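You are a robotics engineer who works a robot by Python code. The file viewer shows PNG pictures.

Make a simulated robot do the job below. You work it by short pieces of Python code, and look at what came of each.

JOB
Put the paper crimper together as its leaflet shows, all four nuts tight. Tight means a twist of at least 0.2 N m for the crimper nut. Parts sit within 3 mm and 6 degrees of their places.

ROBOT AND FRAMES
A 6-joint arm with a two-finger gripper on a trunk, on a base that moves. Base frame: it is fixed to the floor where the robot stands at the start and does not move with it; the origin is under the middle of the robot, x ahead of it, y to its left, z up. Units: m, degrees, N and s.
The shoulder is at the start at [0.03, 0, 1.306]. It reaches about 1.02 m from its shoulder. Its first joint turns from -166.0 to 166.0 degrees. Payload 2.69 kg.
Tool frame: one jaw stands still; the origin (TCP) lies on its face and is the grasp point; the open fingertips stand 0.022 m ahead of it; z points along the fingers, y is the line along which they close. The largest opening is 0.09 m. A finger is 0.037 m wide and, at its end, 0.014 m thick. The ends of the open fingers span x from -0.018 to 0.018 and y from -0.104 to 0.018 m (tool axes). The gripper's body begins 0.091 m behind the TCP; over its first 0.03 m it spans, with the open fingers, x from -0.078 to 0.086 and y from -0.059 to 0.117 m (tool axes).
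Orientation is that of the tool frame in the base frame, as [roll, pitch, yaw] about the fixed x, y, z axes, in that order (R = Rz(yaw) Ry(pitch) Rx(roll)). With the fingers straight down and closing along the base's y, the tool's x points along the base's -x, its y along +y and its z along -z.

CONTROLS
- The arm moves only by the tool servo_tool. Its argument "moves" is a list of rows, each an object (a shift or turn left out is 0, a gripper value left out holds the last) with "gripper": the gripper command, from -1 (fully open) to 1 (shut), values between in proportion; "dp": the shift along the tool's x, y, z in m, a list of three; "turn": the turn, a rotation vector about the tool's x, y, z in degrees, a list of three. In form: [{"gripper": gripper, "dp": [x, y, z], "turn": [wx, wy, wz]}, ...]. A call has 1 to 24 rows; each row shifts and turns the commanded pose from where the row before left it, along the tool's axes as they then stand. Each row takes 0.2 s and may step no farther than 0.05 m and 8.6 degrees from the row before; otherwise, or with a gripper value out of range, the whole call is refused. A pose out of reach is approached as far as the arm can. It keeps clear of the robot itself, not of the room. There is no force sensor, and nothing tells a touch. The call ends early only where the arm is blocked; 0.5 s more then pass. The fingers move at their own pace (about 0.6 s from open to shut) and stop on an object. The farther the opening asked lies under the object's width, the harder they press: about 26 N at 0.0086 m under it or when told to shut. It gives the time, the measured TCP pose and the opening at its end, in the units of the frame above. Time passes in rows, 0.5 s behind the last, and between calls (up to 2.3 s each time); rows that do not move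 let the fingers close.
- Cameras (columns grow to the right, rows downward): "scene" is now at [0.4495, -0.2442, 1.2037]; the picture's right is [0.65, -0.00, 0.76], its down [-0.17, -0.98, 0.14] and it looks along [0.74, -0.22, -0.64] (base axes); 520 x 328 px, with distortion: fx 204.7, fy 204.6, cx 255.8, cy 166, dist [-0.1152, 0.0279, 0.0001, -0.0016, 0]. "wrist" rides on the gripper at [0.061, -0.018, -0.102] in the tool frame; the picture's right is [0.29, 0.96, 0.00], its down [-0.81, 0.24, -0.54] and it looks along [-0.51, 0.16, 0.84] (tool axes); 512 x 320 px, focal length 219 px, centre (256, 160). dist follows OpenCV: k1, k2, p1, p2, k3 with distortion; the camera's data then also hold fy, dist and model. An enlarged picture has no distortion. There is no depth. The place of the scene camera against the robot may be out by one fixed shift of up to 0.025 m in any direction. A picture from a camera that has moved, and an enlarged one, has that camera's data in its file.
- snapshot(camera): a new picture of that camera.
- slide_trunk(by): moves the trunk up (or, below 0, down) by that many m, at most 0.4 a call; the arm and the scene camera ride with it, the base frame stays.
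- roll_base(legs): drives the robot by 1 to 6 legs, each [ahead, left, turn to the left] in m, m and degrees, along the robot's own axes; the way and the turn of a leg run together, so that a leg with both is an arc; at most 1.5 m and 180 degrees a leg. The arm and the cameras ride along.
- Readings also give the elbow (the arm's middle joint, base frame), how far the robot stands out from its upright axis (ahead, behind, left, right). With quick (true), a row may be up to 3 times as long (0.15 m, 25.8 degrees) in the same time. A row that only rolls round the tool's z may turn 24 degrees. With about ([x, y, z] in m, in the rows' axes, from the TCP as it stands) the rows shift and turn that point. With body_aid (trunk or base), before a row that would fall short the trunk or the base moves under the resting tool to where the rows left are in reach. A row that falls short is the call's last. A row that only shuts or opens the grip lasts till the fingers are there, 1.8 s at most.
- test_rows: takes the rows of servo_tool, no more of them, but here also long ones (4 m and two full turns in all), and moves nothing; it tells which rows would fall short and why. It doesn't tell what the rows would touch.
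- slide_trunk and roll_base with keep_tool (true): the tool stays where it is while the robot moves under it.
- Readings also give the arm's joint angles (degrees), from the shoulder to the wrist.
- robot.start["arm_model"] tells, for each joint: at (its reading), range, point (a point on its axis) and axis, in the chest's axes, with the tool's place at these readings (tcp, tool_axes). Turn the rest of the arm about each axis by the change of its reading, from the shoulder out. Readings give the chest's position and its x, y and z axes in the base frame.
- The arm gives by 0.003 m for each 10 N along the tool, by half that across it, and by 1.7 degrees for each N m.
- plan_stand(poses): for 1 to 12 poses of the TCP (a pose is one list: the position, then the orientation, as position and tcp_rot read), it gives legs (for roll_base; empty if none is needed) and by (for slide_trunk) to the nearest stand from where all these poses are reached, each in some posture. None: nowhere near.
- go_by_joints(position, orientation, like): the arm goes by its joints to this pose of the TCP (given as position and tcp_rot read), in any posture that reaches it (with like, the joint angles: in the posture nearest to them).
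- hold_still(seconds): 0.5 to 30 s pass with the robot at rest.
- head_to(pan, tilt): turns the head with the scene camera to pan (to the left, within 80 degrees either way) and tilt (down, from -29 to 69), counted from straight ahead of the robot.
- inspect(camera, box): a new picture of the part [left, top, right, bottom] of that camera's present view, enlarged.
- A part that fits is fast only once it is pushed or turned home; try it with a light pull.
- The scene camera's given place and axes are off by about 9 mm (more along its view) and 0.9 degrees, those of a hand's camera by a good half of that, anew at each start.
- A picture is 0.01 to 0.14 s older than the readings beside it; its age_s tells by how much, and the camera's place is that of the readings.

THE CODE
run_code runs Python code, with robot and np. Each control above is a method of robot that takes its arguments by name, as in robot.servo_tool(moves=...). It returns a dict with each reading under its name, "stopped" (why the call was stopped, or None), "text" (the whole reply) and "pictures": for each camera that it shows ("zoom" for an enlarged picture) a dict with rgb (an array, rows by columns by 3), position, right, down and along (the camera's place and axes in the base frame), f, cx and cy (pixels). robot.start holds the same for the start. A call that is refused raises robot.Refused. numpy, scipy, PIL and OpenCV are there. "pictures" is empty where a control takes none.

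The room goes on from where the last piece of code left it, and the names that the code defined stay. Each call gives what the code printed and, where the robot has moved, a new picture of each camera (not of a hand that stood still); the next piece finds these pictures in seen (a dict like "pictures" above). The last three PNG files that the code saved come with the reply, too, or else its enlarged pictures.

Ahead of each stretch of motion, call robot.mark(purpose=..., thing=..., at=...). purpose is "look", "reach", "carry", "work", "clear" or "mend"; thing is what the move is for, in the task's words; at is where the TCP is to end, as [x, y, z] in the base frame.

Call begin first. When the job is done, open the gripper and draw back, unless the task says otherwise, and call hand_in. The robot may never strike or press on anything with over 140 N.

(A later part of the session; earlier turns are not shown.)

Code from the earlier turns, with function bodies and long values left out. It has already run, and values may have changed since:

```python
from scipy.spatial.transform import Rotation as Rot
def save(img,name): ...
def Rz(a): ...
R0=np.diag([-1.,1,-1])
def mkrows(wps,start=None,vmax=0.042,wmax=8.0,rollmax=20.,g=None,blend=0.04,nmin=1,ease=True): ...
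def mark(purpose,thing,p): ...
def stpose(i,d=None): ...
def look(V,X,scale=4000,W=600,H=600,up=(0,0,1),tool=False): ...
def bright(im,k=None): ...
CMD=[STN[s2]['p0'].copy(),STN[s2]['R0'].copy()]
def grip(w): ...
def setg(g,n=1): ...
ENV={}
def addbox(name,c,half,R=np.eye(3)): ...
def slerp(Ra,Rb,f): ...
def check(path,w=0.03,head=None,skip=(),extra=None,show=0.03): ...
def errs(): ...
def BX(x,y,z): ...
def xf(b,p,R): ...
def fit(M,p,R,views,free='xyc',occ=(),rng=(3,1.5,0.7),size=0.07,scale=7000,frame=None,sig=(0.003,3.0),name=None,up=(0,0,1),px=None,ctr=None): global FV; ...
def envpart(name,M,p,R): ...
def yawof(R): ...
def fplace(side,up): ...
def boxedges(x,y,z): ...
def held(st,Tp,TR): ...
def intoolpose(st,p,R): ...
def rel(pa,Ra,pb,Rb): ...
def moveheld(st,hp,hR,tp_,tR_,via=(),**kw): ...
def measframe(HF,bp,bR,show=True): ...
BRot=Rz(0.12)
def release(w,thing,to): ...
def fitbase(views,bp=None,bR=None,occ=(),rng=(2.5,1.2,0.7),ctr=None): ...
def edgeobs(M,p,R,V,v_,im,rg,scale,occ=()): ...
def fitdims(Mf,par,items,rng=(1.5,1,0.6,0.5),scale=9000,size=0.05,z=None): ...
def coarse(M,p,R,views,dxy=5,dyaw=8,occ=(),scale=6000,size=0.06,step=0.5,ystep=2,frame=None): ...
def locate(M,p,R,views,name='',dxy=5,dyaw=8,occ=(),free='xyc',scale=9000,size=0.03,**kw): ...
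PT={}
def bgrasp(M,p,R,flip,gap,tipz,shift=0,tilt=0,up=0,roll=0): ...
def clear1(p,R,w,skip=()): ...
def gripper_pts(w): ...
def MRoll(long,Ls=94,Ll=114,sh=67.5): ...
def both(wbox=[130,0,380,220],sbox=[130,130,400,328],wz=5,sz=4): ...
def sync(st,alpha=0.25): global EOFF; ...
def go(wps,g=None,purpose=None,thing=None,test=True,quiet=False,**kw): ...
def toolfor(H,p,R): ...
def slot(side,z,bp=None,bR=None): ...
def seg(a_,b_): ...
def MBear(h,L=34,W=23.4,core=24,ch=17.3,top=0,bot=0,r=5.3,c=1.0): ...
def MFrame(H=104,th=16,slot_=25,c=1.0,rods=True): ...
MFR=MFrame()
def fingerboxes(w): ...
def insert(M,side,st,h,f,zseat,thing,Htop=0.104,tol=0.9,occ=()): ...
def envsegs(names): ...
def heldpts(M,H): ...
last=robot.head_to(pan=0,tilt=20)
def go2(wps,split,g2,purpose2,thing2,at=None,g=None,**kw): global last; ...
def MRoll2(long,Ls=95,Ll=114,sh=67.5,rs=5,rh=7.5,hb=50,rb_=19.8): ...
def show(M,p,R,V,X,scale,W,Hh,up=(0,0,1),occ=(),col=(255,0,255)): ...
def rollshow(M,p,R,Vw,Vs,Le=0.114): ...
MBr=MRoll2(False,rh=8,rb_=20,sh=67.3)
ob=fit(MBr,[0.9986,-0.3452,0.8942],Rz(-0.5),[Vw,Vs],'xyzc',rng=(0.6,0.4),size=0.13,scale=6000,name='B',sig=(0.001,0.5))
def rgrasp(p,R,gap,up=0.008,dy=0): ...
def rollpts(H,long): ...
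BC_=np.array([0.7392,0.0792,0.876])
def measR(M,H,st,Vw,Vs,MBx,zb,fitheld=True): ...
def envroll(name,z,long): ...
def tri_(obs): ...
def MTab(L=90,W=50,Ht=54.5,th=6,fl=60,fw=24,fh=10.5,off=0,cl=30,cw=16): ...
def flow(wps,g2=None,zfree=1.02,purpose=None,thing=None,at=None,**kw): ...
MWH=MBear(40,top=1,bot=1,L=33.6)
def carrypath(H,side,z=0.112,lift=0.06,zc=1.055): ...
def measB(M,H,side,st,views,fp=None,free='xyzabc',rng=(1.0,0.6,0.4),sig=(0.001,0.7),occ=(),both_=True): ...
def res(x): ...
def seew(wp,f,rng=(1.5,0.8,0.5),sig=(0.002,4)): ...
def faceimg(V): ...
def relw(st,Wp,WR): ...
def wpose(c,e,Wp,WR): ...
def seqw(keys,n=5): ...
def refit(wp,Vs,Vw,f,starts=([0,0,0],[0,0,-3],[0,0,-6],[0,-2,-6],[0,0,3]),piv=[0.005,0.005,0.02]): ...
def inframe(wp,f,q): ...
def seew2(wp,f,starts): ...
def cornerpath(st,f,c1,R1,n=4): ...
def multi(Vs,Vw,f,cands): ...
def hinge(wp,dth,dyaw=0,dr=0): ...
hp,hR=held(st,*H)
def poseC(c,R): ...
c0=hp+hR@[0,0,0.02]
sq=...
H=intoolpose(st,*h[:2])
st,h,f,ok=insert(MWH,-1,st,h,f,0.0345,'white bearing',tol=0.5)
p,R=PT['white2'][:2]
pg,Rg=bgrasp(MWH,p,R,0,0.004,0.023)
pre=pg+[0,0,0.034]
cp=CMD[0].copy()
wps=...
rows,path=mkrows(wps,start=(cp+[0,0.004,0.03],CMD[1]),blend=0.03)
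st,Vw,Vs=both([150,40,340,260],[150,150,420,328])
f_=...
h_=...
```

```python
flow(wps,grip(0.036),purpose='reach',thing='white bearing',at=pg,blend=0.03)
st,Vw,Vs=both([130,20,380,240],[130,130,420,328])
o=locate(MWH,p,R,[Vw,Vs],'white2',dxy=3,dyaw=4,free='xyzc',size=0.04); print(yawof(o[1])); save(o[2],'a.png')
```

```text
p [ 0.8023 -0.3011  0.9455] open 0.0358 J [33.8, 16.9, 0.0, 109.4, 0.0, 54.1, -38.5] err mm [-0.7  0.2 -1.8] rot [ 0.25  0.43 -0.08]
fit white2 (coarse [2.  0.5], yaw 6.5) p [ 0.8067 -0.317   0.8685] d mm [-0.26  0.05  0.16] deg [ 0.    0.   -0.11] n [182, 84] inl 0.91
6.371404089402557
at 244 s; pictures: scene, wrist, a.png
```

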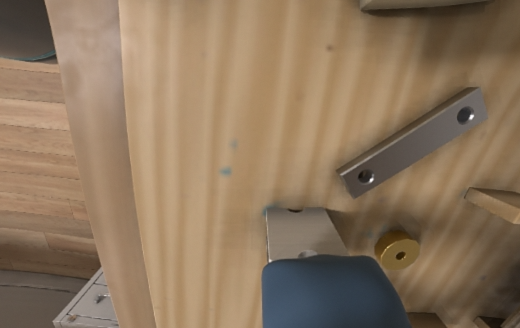

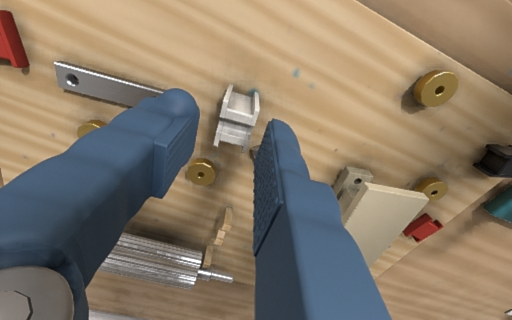

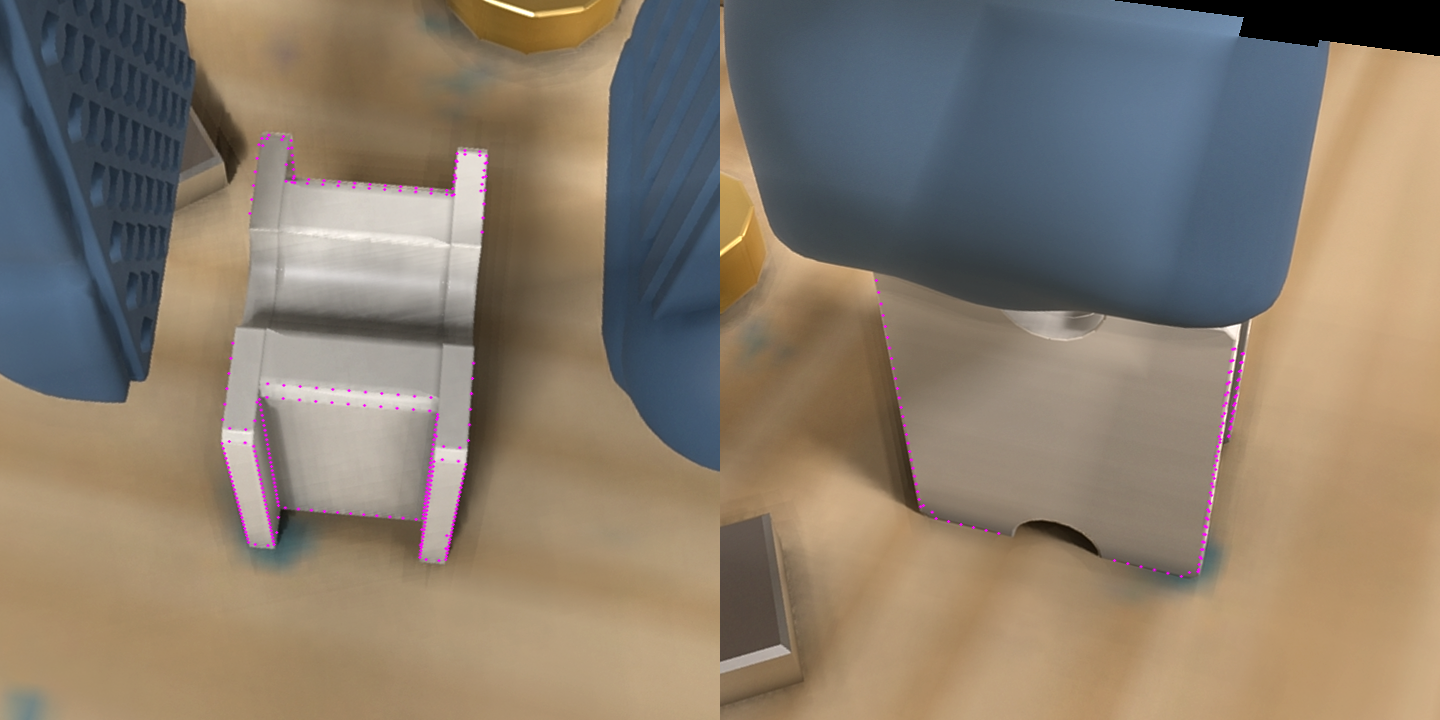

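```python
def pickB(M,o,flip,tipz,thing,name,st,shift=0,tilt=0,gap=0.0005):
    pg,Rg=bgrasp(M,*o[:2],flip,gap,tipz,shift=shift,tilt=tilt); pm,_=bgrasp(M,*o[:2],flip,0.0025,tipz,shift=shift,tilt=tilt,up=M['h']-tipz+0.001)
    sync(st); mark('reach',thing,pg)
    go([(pm,Rg),(pg,Rg)],vmax=0.012,blend=0.004); errs(); setg(1)
    st,Vw,Vs=both([150,40,340,220],[150,150,420,328]); envpart(name,None,0,0)
    H=intoolpose(st,*o[:2]); H=(np.array([H[0][0],-0.0121,H[0][2]]),H[1])
    h=fit(M,*held(st,*H),[Vw,Vs],'xyzabc',scale=10000,size=0.036,name='held',frame=stpose(st)[1],rng=(1.5,1.0,0.5),sig=(0.001,1.0)); save(h[2],'a.png'); H=intoolpose(st,*h[:2])
    print('in hand',H[0],Rot.from_matrix(H[1].T@R0.T).as_euler('ZYX',degrees=True)); return st,H
st,H=pickB(MWH,o,0,0.022,'white bearing','white2',st)
wps=carrypath(H,1,z=0.113,zc=1.06); rows,path=mkrows(wps,start=CMD,blend=0.03,vmax=0.038); check(path,0.023,extra=heldpts(MWH,H),show=0.025); print([np.round(w_[0],3) for w_ in wps])
```

```text
p [ 0.8061 -0.3038  0.9123] open 0.0358 J [33.9, 19.8, 0.0, 111.1, -0.1, 48.9, -38.6] err mm [ 0.8  0.4 -0.2] rot [-0.1  -0.01  0.03]
settled err mm [ 0.9 -0.2 -0.5] rot [-0.22 -0.1   0.07]
p [ 0.8047 -0.3054  0.9138] open 0.0228 J [33.9, 19.8, 0.0, 111.0, -0.1, 49.1, -38.6] err mm [-0.5 -1.2  1.3] rot [-0.1  -0.01  0.03]
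fit held p [ 0.8061 -0.3181  0.8695] d mm [ 0.69 -0.43 -1.04] deg [ 0.87 -0.26  0.24] n [215, 24] inl 0.93
in hand [ 0.0007 -0.0125  0.0436] [0.1496 0.3259 0.6847]
J range [-30.  -4. 107.   0.  52. -39.] [ 34.  19. 116.   1.  68.  31.]
[(('held', 'fL:0'), 10, 16), (('held', 'fL:1'), 10, 16), (('held', 'rod3'), 10, 16), (('held', 'rod2'), 11, 16), (('held', 'board'), 21, 0), (('fix', 'rod3'), 21, 16), (('fix', 'rod2'), 22, 16), (('held', 'strapA:0'), 24, 0)]
[array([ 0.805, -0.304,  0.972]), array([ 0.789, -0.185,  1.063]), array([0.741, 0.163, 1.063]), array([0.74 , 0.171, 1.033])]
at 246 s; pictures: scene, wrist, a.png
```

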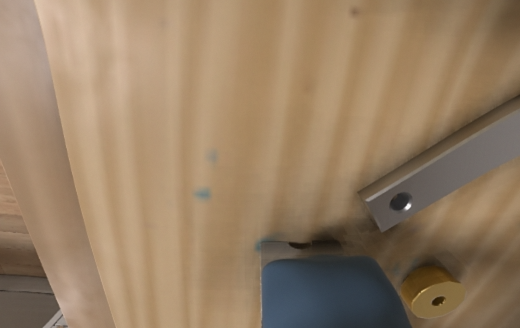

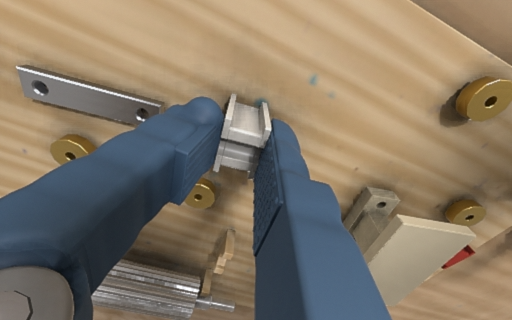

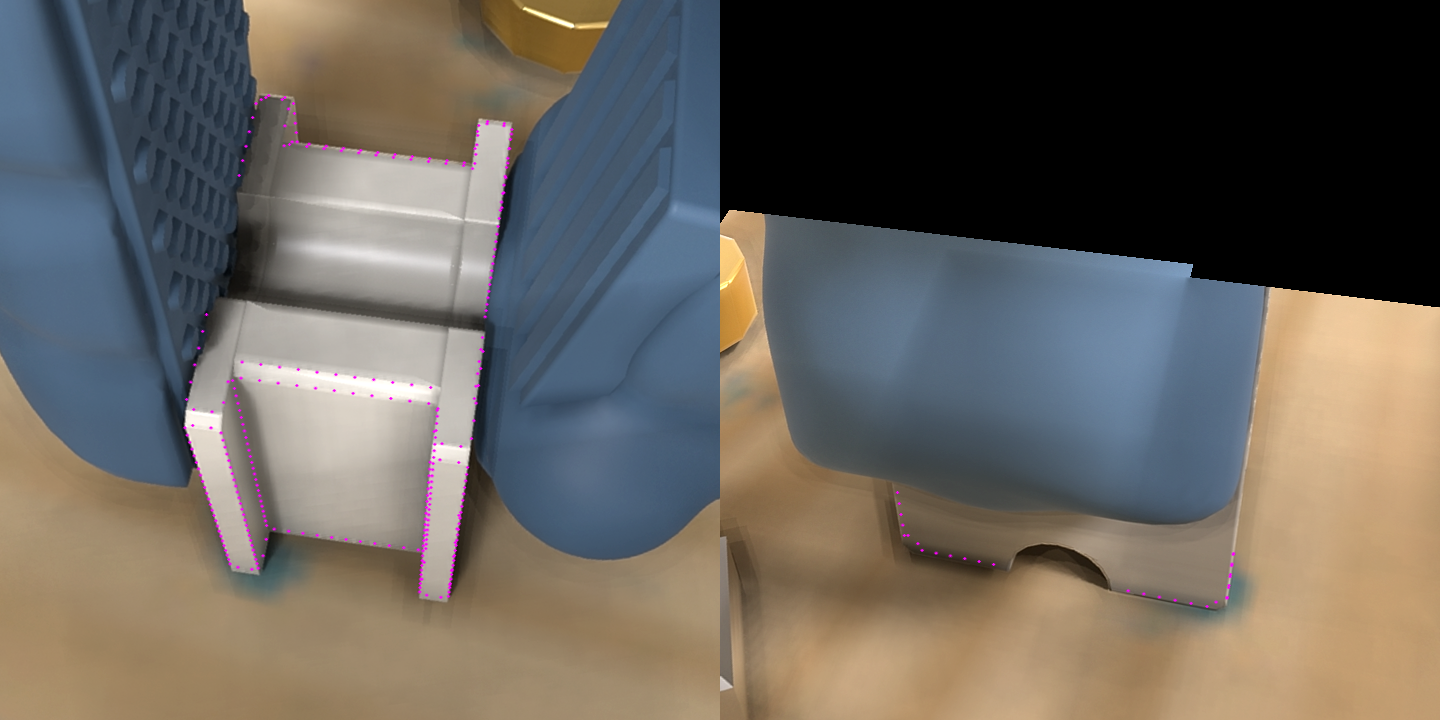

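```python
mark('carry','white bearing',toolfor(H,*slot(1,0.034,BC_))[0])
go(wps,blend=0.03,vmax=0.038)
st,Vw,Vs=both([150,40,340,220],[150,150,420,328]); h,f=measB(MWH,H,1,st,[Vw,Vs],sig=(0.001,1),rng=(1.5,1,0.5))
H=intoolpose(st,*h[:2]); print(H[0]); check([toolfor(H,*slot(1,z,BC_)) for z in (0.112,0.08,0.05,0.034)],0.03,show=0.012)
```

```text
p [0.7411 0.1703 1.0345] open 0.0228 J [-29.8, 1.7, 0.0, 114.6, 0.8, 63.4, 30.6] err mm [ 1.1 -0.9  1.7] rot [ 0.02 -0.23  0.23]
fit held p [0.74   0.1578 0.9896] d mm [ 0.07 -0.06  0.73] deg [0.1  0.66 0.02] n [232, 24] inl 0.94
fit frame p [0.7394 0.1585 0.8769] d mm [ 0.33 -0.69  0.92] deg [0.   0.   0.92] n [114, 342] inl 0.93
part rel. to frame (array([  0.61,  -0.68, 112.69]), array([-0.18,  0.49, -0.82]))
[ 0.0008 -0.0126  0.0444]
J range [-29.   2. 115.   1.  50.  30.] [-29.   7. 122.   1.  63.  30.]
[(('mov', 'RA:b2'), 3, 3), (('mov', 'RA:c1'), 3, 3), (('fix', 'fL:0'), 4, 3), (('fix', 'fL:1'), 4, 3), (('mov', 'RA:c0'), 5, 3), (('mov', 'RA:b1'), 5, 3), (('mov', 'RA:c2'), 5, 3), (('mov', 'fL:1'), 10, 2), (('mov', 'fL:0'), 10, 2)]
at 250 s; pictures: scene, wrist, fit.png
```

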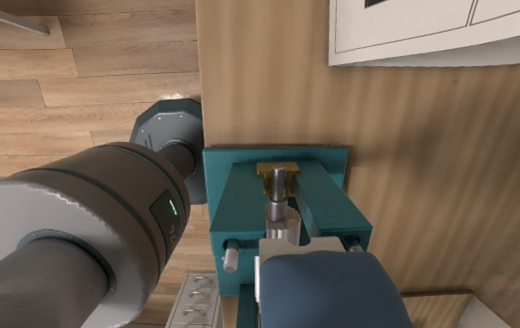

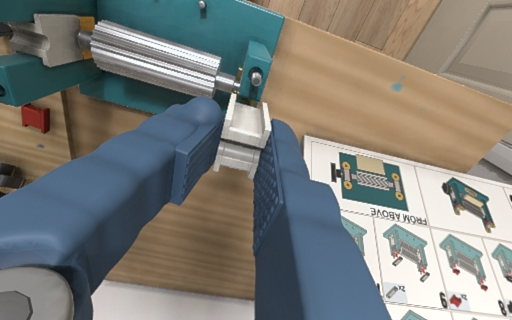

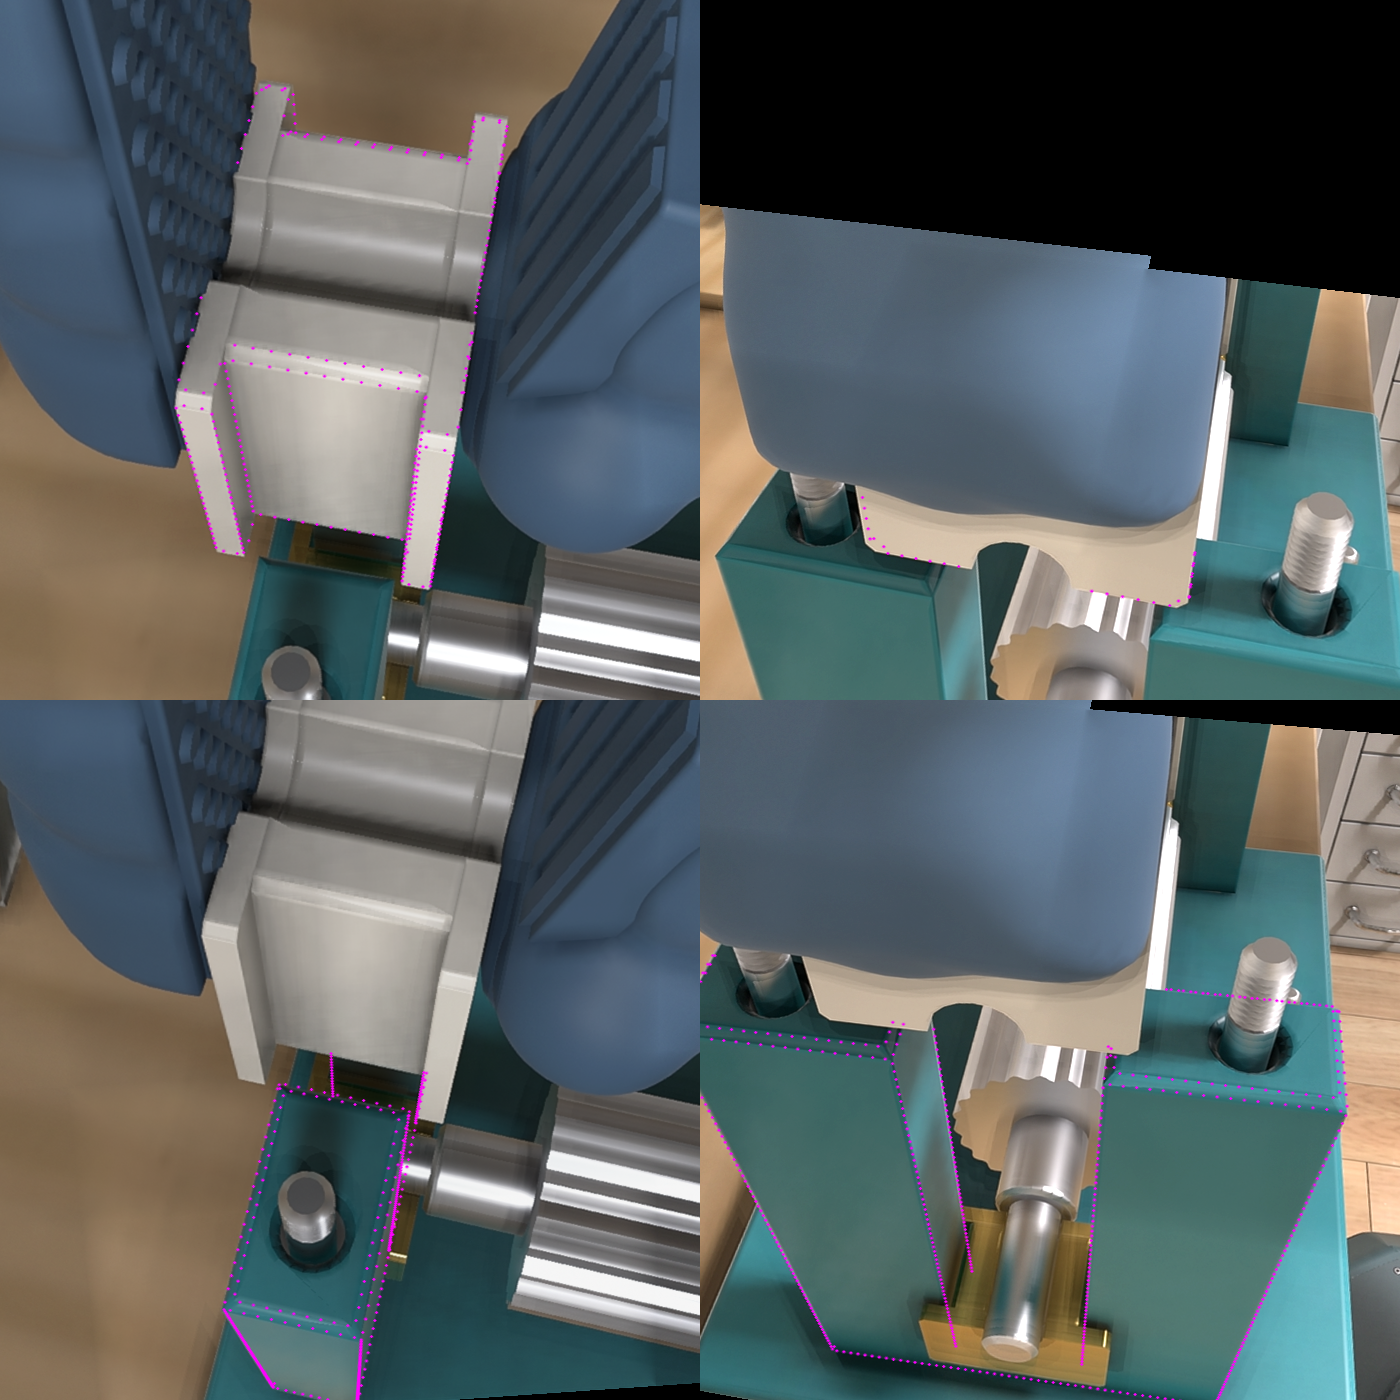

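```python
def insert2(M,side,st,h,f,zseat,thing,Htop=0.104,tol=0.9,yb=0.0005,occ=()):
    Rf=f[1]@(Rz(180) if (f[1].T@h[1])[0,0]<0 else np.eye(3)); H=intoolpose(st,*h[:2])
    d=f[1].T@(h[0]-f[0])
    if max(abs(d[0]),abs(d[1]))>tol/1000:
        moveheld(st,*h[:2],f[0]+[0,0,Htop+0.002],Rf,purpose='carry',thing=thing,vmax=0.003)
        st,Vw,Vs=both([150,40,340,220],[150,150,420,328]); h,f=measB(M,H,side,st,[Vw,Vs],fp=f[:2],sig=(0.0004,0.3),occ=occ)
        d=f[1].T@(h[0]-f[0])
        if max(abs(d[0]),abs(d[1]))>0.0018: print('still off'); return st,h,f,False
    z1=max(Htop-0.010,zseat-0.0005)
    moveheld(st,*h[:2],f[0]+[0,0,z1],Rf,via=[(f[0]+[0,0,min(d[2],Htop+0.001)],Rf)],purpose='carry',thing=thing,vmax=0.004,blend=0.0005)
    p,R=errs()
    if p[2]-CMD[0][2]>0.0035: print('blocked'); return st,h,f,False
    if z1>zseat:
        c=CMD[0].copy(); dz=z1-zseat+0.0005
        wps=[(c+[0,side*yb,-dz+0.01],CMD[1])] if dz>0.015 else []
        go(wps+[(c+[0,side*yb,-dz],CMD[1])],vmax=0.011); p,R=errs()
        if p[2]-CMD[0][2]>0.0035: print('blocked low'); return st,h,f,False
    return st,h,f,True
st,h,f,ok=insert2(MWH,1,st,h,f,0.034,'white bearing',yb=0.0007); print(ok,last['opening'])
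st,Vw,Vs=both([150,40,340,260],[150,150,420,328])
save(np.hstack([bright(look(Vw,f[0]+[0,-0.008,0.04],10000,800,800)['rgb']),bright(look(Vs,f[0]+[0,0.01,0.04],10000,800,800)['rgb'])]),'a.png')
```

```text
p [0.7391 0.1716 1.0151] open 0.0228 J [-30.3, 2.3, 0.0, 116.8, 0.5, 60.1, 30.4] err mm [-0.5  1.1 -0.3] rot [0.02 0.04 0.11]
settled err mm [-0.4  1.  -0.4] rot [-0.27  0.02  0.02]
p [0.7388 0.1723 0.9553] open 0.0228 J [-30.3, 6.6, 0.0, 122.0, 0.5, 50.7, 30.4] err mm [-0.9  1.1  0.4] rot [-0.18  0.13  0.  ]
settled err mm [-0.8  0.9  0.2] rot [-0.31  0.03 -0.02]
True 0.0228
at 253 s; pictures: scene, wrist, a.png
```

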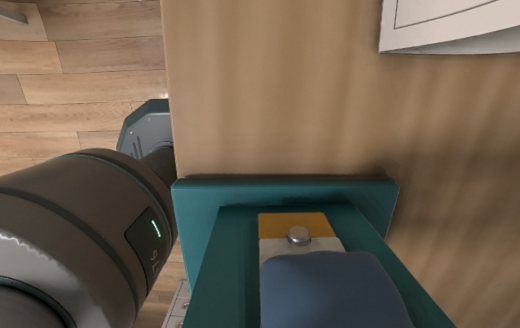

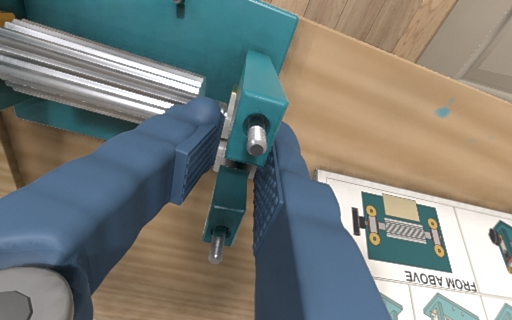

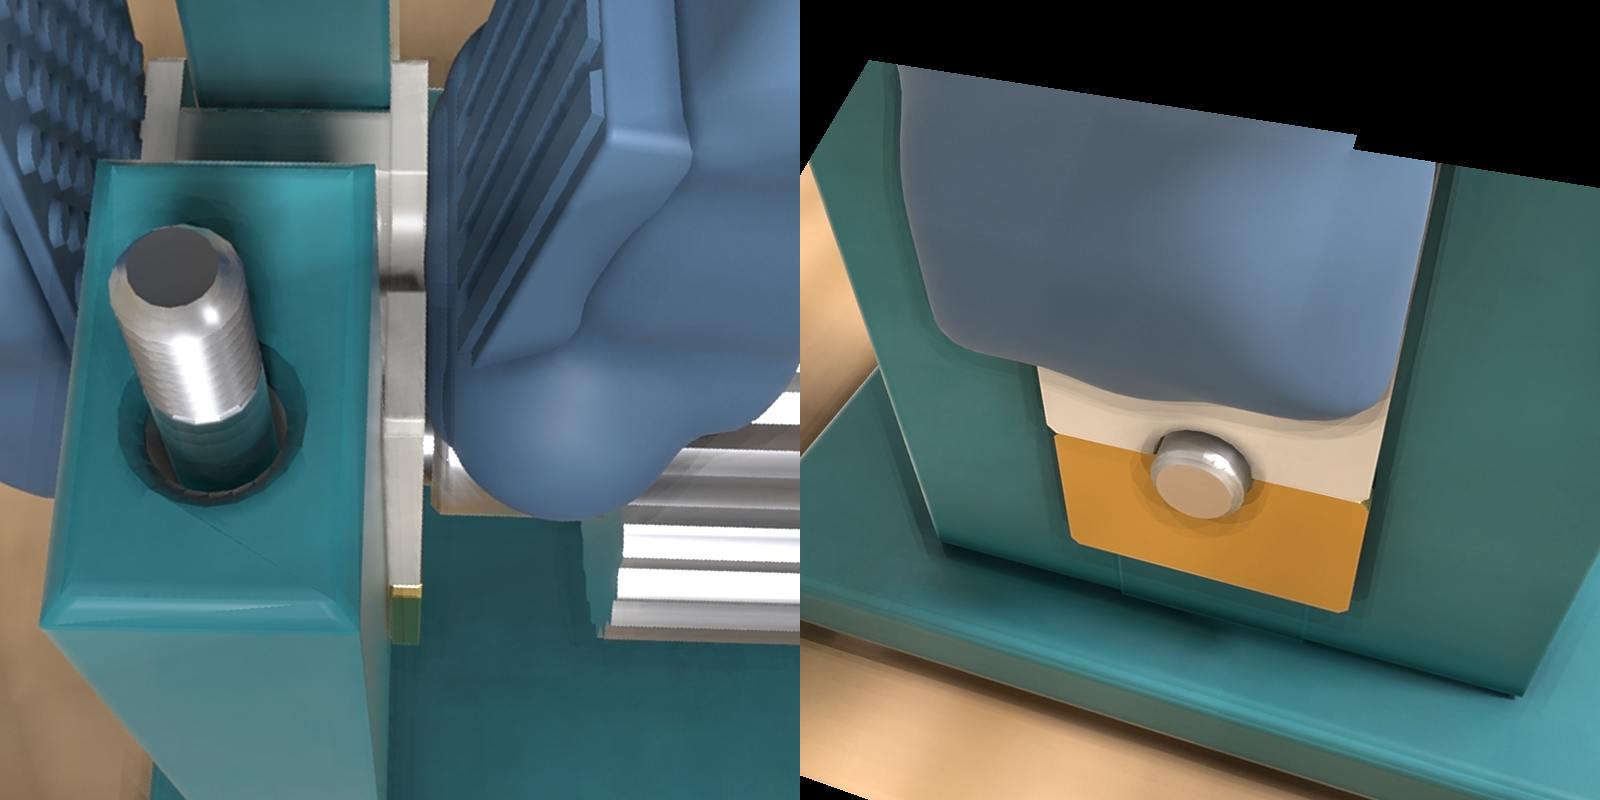

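```python
envpart('wL',MWH,*slot(1,0.034,BC_))
gB,Rr=rgrasp(*ob[:2],0.003); pre=gB+[0,0,0.045]
cp=CMD[0].copy()
wps=[(cp+[0.0,0.004,0.085],CMD[1]),(np.array([0.86,-0.06,1.06]),slerp(CMD[1],Rr,0.5)),(pre+[-0.012,0.025,0.06],Rr),(pre,Rr)]
rows,path=mkrows(wps,start=(cp+[0,0.004,0.025],CMD[1]),blend=0.04); check(path[:3],0.03,show=0.012); check(path[3:],0.05,show=0.03)
check([(pre+(gB-pre)*u,Rr) for u in np.linspace(0,1,8)],0.05,show=0.02)
release(0.031,'white bearing',cp+[0,0.004,0.025])
go([(cp+[0,0.0035,0.003],CMD[1]),(cp+[0,0.004,0.025],CMD[1])],blend=0.002,vmax=0.03)
flow(wps,grip(0.05),purpose='reach',thing='upper roller',at=gB,blend=0.04)
st,Vw,Vs=both([60,0,440,300],[0,100,520,328],wz=5,sz=4)
ob2=fit(MBr,*ob[:2],[Vw,Vs],'xyzc',rng=(1.5,0.8,0.5),size=0.13,scale=6000,name='B',sig=(0.0015,0.4)); print(yawof(ob2[1]))
save(rollshow(MBr,*ob2[:2],Vw,Vs),'a.png')
```

```text
J range [-30.   1. 114.   1.  58.  29.] [-24.   4. 118.   1.  64.  31.]
[(('fix', 'fL:0'), 8, 0), (('mov', 'fL:1'), 8, 0), (('fix', 'fL:1'), 9, 0), (('mov', 'fL:0'), 9, 0)]
J range [-18.   2.  57.   0.  65.  33.] [ 28.  48. 113.   1.  78.  66.]
[(('fix', 'rollB:0'), 11, 14), (('mov', 'rollB:0'), 14, 14), (('wrist', 'shelf'), 21, 10), (('fore', 'shelf'), 24, 10)]
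J range [28. 48. 57.  0. 70. 65.] [28. 50. 60.  0. 75. 65.]
[(('mov', 'rollB:0'), 3, 7), (('fix', 'rollB:0'), 4, 2), (('mov', 'board'), 10, 7), (('fix', 'board'), 11, 7), (('fix', 'rollB:1'), 19, 5), (('mov', 'bench'), 19, 7), (('mov', 'rollB:1'), 19, 7)]
p [0.7404 0.1734 0.9552] open 0.0311 J [-30.3, 6.8, 0.0, 121.8, 0.5, 50.8, 30.4] err mm [0.7 2.2 0.3] rot [-0.18  0.13  0.  ]
p [0.7399 0.1769 0.98  ] open 0.0311 J [-30.7, 5.1, 0.0, 119.6, 0.5, 54.7, 30.8] err mm [0.3 1.7 0.1] rot [-0.18  0.13  0.  ]
p [ 1.0229 -0.3435  0.9469] open 0.0497 J [27.1, 46.3, 0.0, 59.2, 0.2, 74.1, 64.7] err mm [0.5 2.2 0.1] rot [ 0.1  -0.1   0.27]
fit B p [ 0.9987 -0.3447  0.8939] d mm [-0.01  0.77  0.1 ] deg [ 0.    0.   -0.04] n [162, 98] inl 0.87
-0.6077272696900967
at 260 s; pictures: scene, wrist, a.png
```

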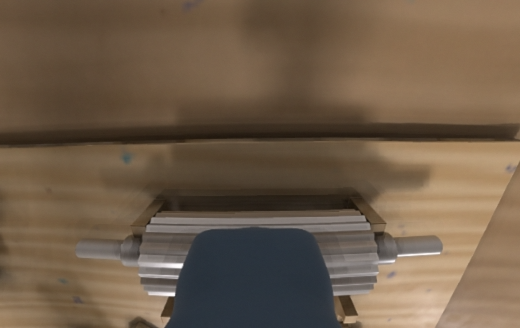

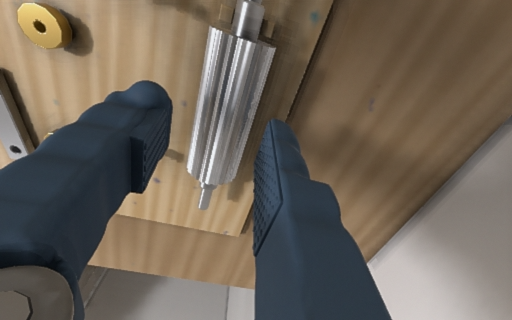

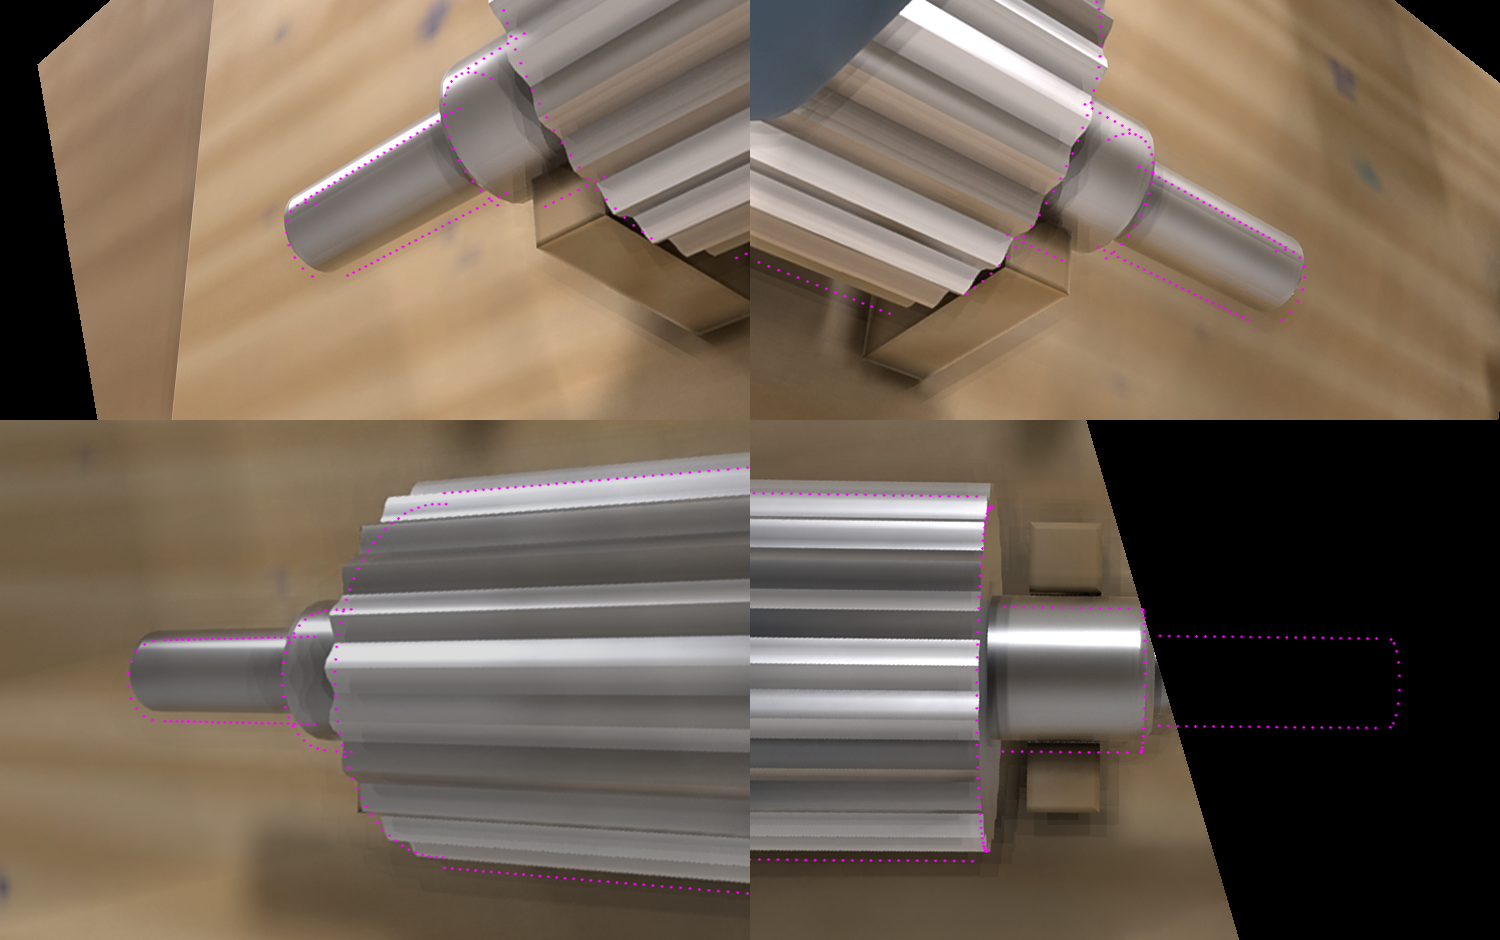

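```python
ob2=fit(MBr,ob2[0]+[-0.0012,0,0],ob2[1],[Vw,Vs],'xyzc',rng=(0.5,0.4),size=0.13,scale=6000,name='B',sig=(0.0006,0.3))
gB,Rr=rgrasp(*ob2[:2],0.0008); mB,_=rgrasp(*ob2[:2],0.0025,up=0.02)
sync(st); mark('reach','upper roller',gB)
go([(mB,Rr),(gB,Rr)],vmax=0.015,blend=0.005); errs()
setg(1)
for k in [k for k in ENV if k.startswith('rollB')]: ENV.pop(k)
st,Vw,Vs=both([60,0,440,300],[0,100,520,328],wz=5,sz=4)
H=intoolpose(st,*ob2[:2]); H=(np.array([H[0][0],-0.0201,H[0][2]]),H[1])
o=fit(MBr,*held(st,*H),[Vw,Vs],'xyzac',rng=(0.7,0.5),size=0.13,scale=6000,name='B',sig=(0.001,0.5)); H=intoolpose(st,*o[:2]); print(H[0])
save(rollshow(MBr,*o[:2],Vw,Vs),'a.png')
tp_,tR_=toolfor(H,BC_+[0,0,0.112],BRot)
wps=[(CMD[0]+[0,0,0.05],CMD[1]),(np.array([0.93,-0.27,1.03]),CMD[1]),(tp_+[0.006,-0.012,0.06],tR_),(tp_,tR_)]
rows,path=mkrows(wps,start=CMD,blend=0.04,vmax=0.035); check(path,0.039,extra=rollpts(H,False),show=0.04)
```

```text
fit B p [ 0.9975 -0.3446  0.8941] d mm [0.01 0.14 0.22] deg [0.   0.   0.02] n [87, 112] inl 0.90
p [ 1.0198 -0.345   0.9012] open 0.0497 J [27.3, 47.6, 0.0, 64.0, 0.3, 68.1, 64.9] err mm [ 0.8 -0.3 -0.9] rot [ 0.2  -0.1  -0.22]
settled err mm [ 0.6 -0.3 -1.4] rot [ 0.18 -0.06 -0.38]
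p [ 1.0187 -0.3439  0.9022] open 0.0390 J [27.2, 47.8, 0.0, 63.7, -0.2, 68.5, 65.1] err mm [-0.3  0.8  0.1] rot [-0.1   0.2  -0.12]
fit B p [ 0.9985 -0.3449  0.8946] d mm [-0.32 -0.3   0.51] deg [0.32 0.   0.03] n [144, 14] inl 0.88
[-0.0008 -0.0204  0.0067]
J range [-17.  -1.  61.  -0.  57.  65.] [ 27.  48. 121.   0.  74. 109.]
[(('held', 'cradlerollB1'), 1, 0), (('held', 'cradlerollB0'), 9, 0), (('held', 'fL:1'), 10, 18), (('held', 'fR:3'), 10, 18), (('held', 'fR:1'), 10, 18), (('held', 'fL:0'), 11, 18), (('held', 'fR:4'), 11, 18), (('held', 'fR:2'), 11, 18), (('held', 'rod1'), 20, 17), (('held', 'rod3'), 21, 18), (('held', 'rod0'), 21, 18), (('held', 'rod2'), 21, 18), (('held', 'wR:3'), 26, 18), (('held', 'board'), 26, 0), (('held', 'wR:2'), 26, 18), (('held', 'wR:5'), 27, 18), (('held', 'wR:4'), 28, 18), (('mov', 'board'), 29, 0), (('held', 'wL:1'), 29, 18), (('held', 'wL:0'), 30, 18), (('held', 'wL:5'), 30, 18), (('fix', 'board'), 31, 0), (('held', 'wL:4'), 31, 18), (('mov', 'rod1'), 32, 13), (('held', 'wR:1'), 33, 18), (('held', 'wL:3'), 33, 18), (('fix', 'cradlerollB1'), 34, 0), (('held', 'wR:0'), 34, 18), (('held', 'wL:2'), 34, 18), (('wrist', 'shelf'), 35, 5), (('held', 'cradlerollA1'), 35, 0), (('held', 'bench'), 36, 0), (('mov', 'cradlerollB1'), 36, 0), (('fix', 'cradlerollB0'), 37, 0), (('held', 'cradlerollA0'), 37, 0), (('mov', 'cradlerollB0'), 38, 0), (('held', 'RA:b2'), 38, 18), (('held', 'RA:c1'), 38, 18), (('fore', 'shelf'), 38, 5), (('mov', 'bench'), 39, 0)]
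at 262 s; pictures: scene, wrist, a.png
```

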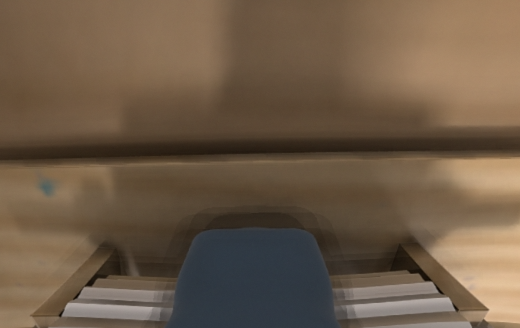

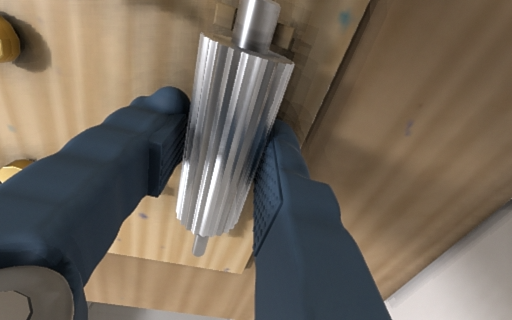

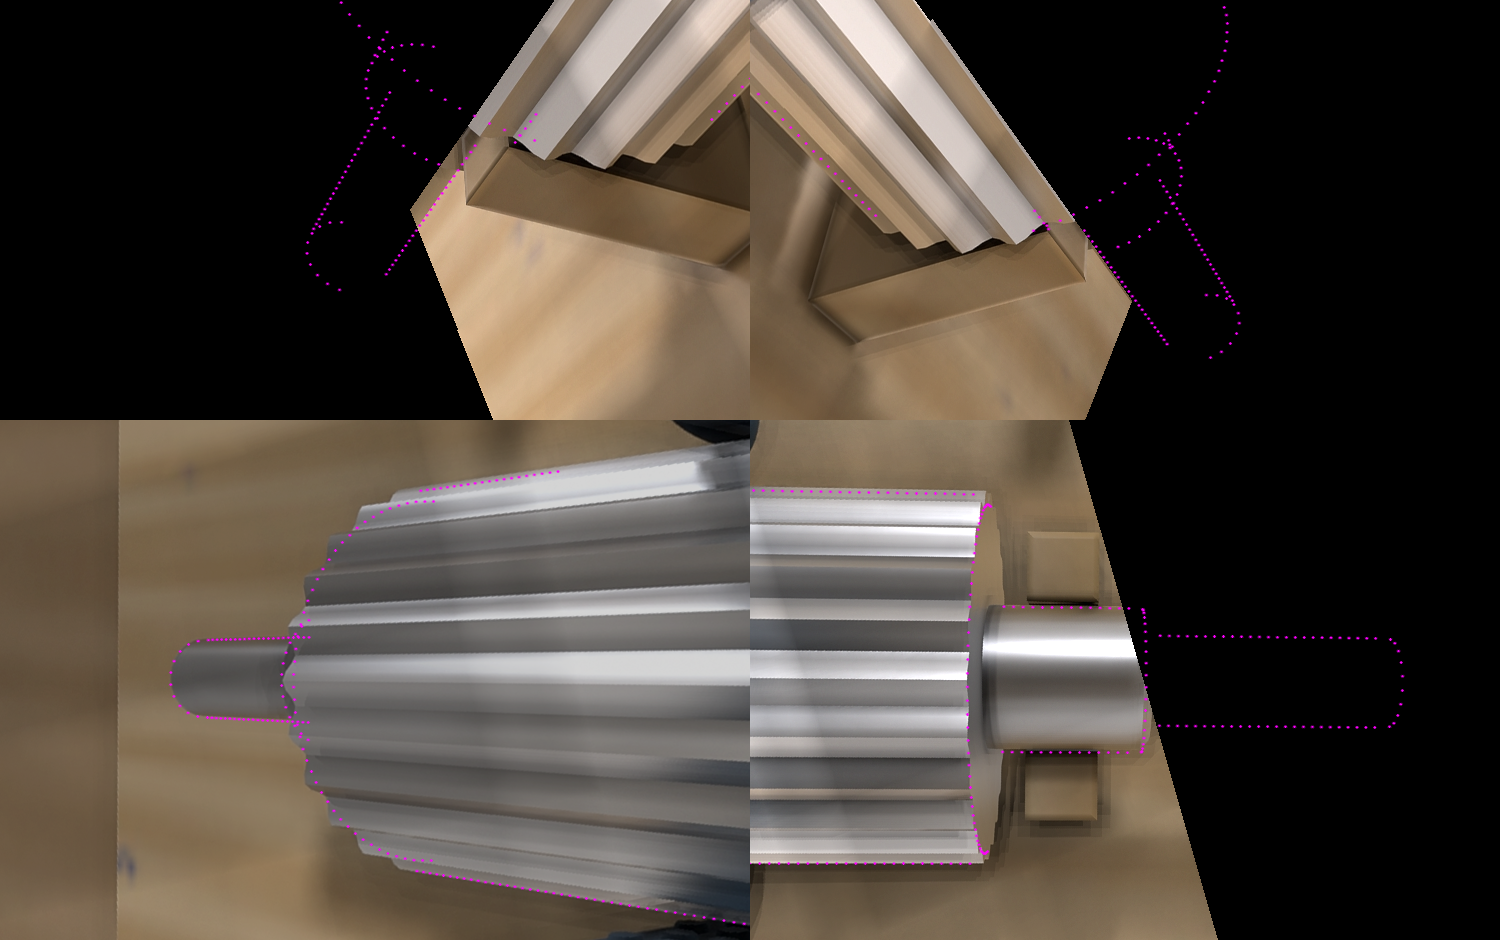

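```python
tp_,tR_=toolfor(H,BC_+[0,0,0.106],BRot)
wps=[(CMD[0]+[0,0,0.05],CMD[1]),(np.array([0.93,-0.27,1.03]),CMD[1]),(tp_+[0.004,-0.010,0.066],tR_),(tp_,tR_)]
mark('carry','upper roller',toolfor(H,BC_+[0,0,0.075],BRot)[0])
go(wps,blend=0.04,vmax=0.035)
st,Vw,Vs=both([60,0,440,300],[0,100,520,328],wz=5,sz=4)
o,F,Bs,c,Rc=measR(MBr,H,st,Vw,Vs,MWH,0.0345)
```

```text
p [0.7608 0.0798 0.9895] open 0.0390 J [-17.5, 2.0, 0.0, 121.8, -0.4, 56.6, 109.5] err mm [ 1.2 -0.1  0.9] rot [-0.17  0.09 -0.11]
fit roller p [0.7397 0.0793 0.9823] d mm [-0.11  0.19  0.55] deg [ 0.21  0.   -0.03] n [147, 22] inl 0.98
fit frame1 p [0.7385 0.1594 0.8767] d mm [-0.53  0.24  0.7 ] deg [0.   0.   0.88] n [58, 116] inl 0.90
fit frame-1 p [ 0.7386 -0.0012  0.876 ] d mm [-0.8  -0.39  0.03] deg [ 0.    0.   -0.12] n [63, 187] inl 0.87
fit bear p [0.7393 0.1591 0.912 ] d mm [ 0.75 -0.29  0.83] deg [0. 0. 0.] n [3, 80] inl 0.98
fit bear p [ 0.7386 -0.001   0.9112] d mm [0.04 0.16 0.66] deg [0. 0. 0.] n [85] inl 0.94
bearing distance 0.16019032810069242 centre [0.7389 0.0791 0.9516] roller rel (array([ 0.8 ,  0.25, 30.73]), array([0.09, 0.21, 0.24]))
at 267 s; pictures: scene, wrist, a.png, b.png
```

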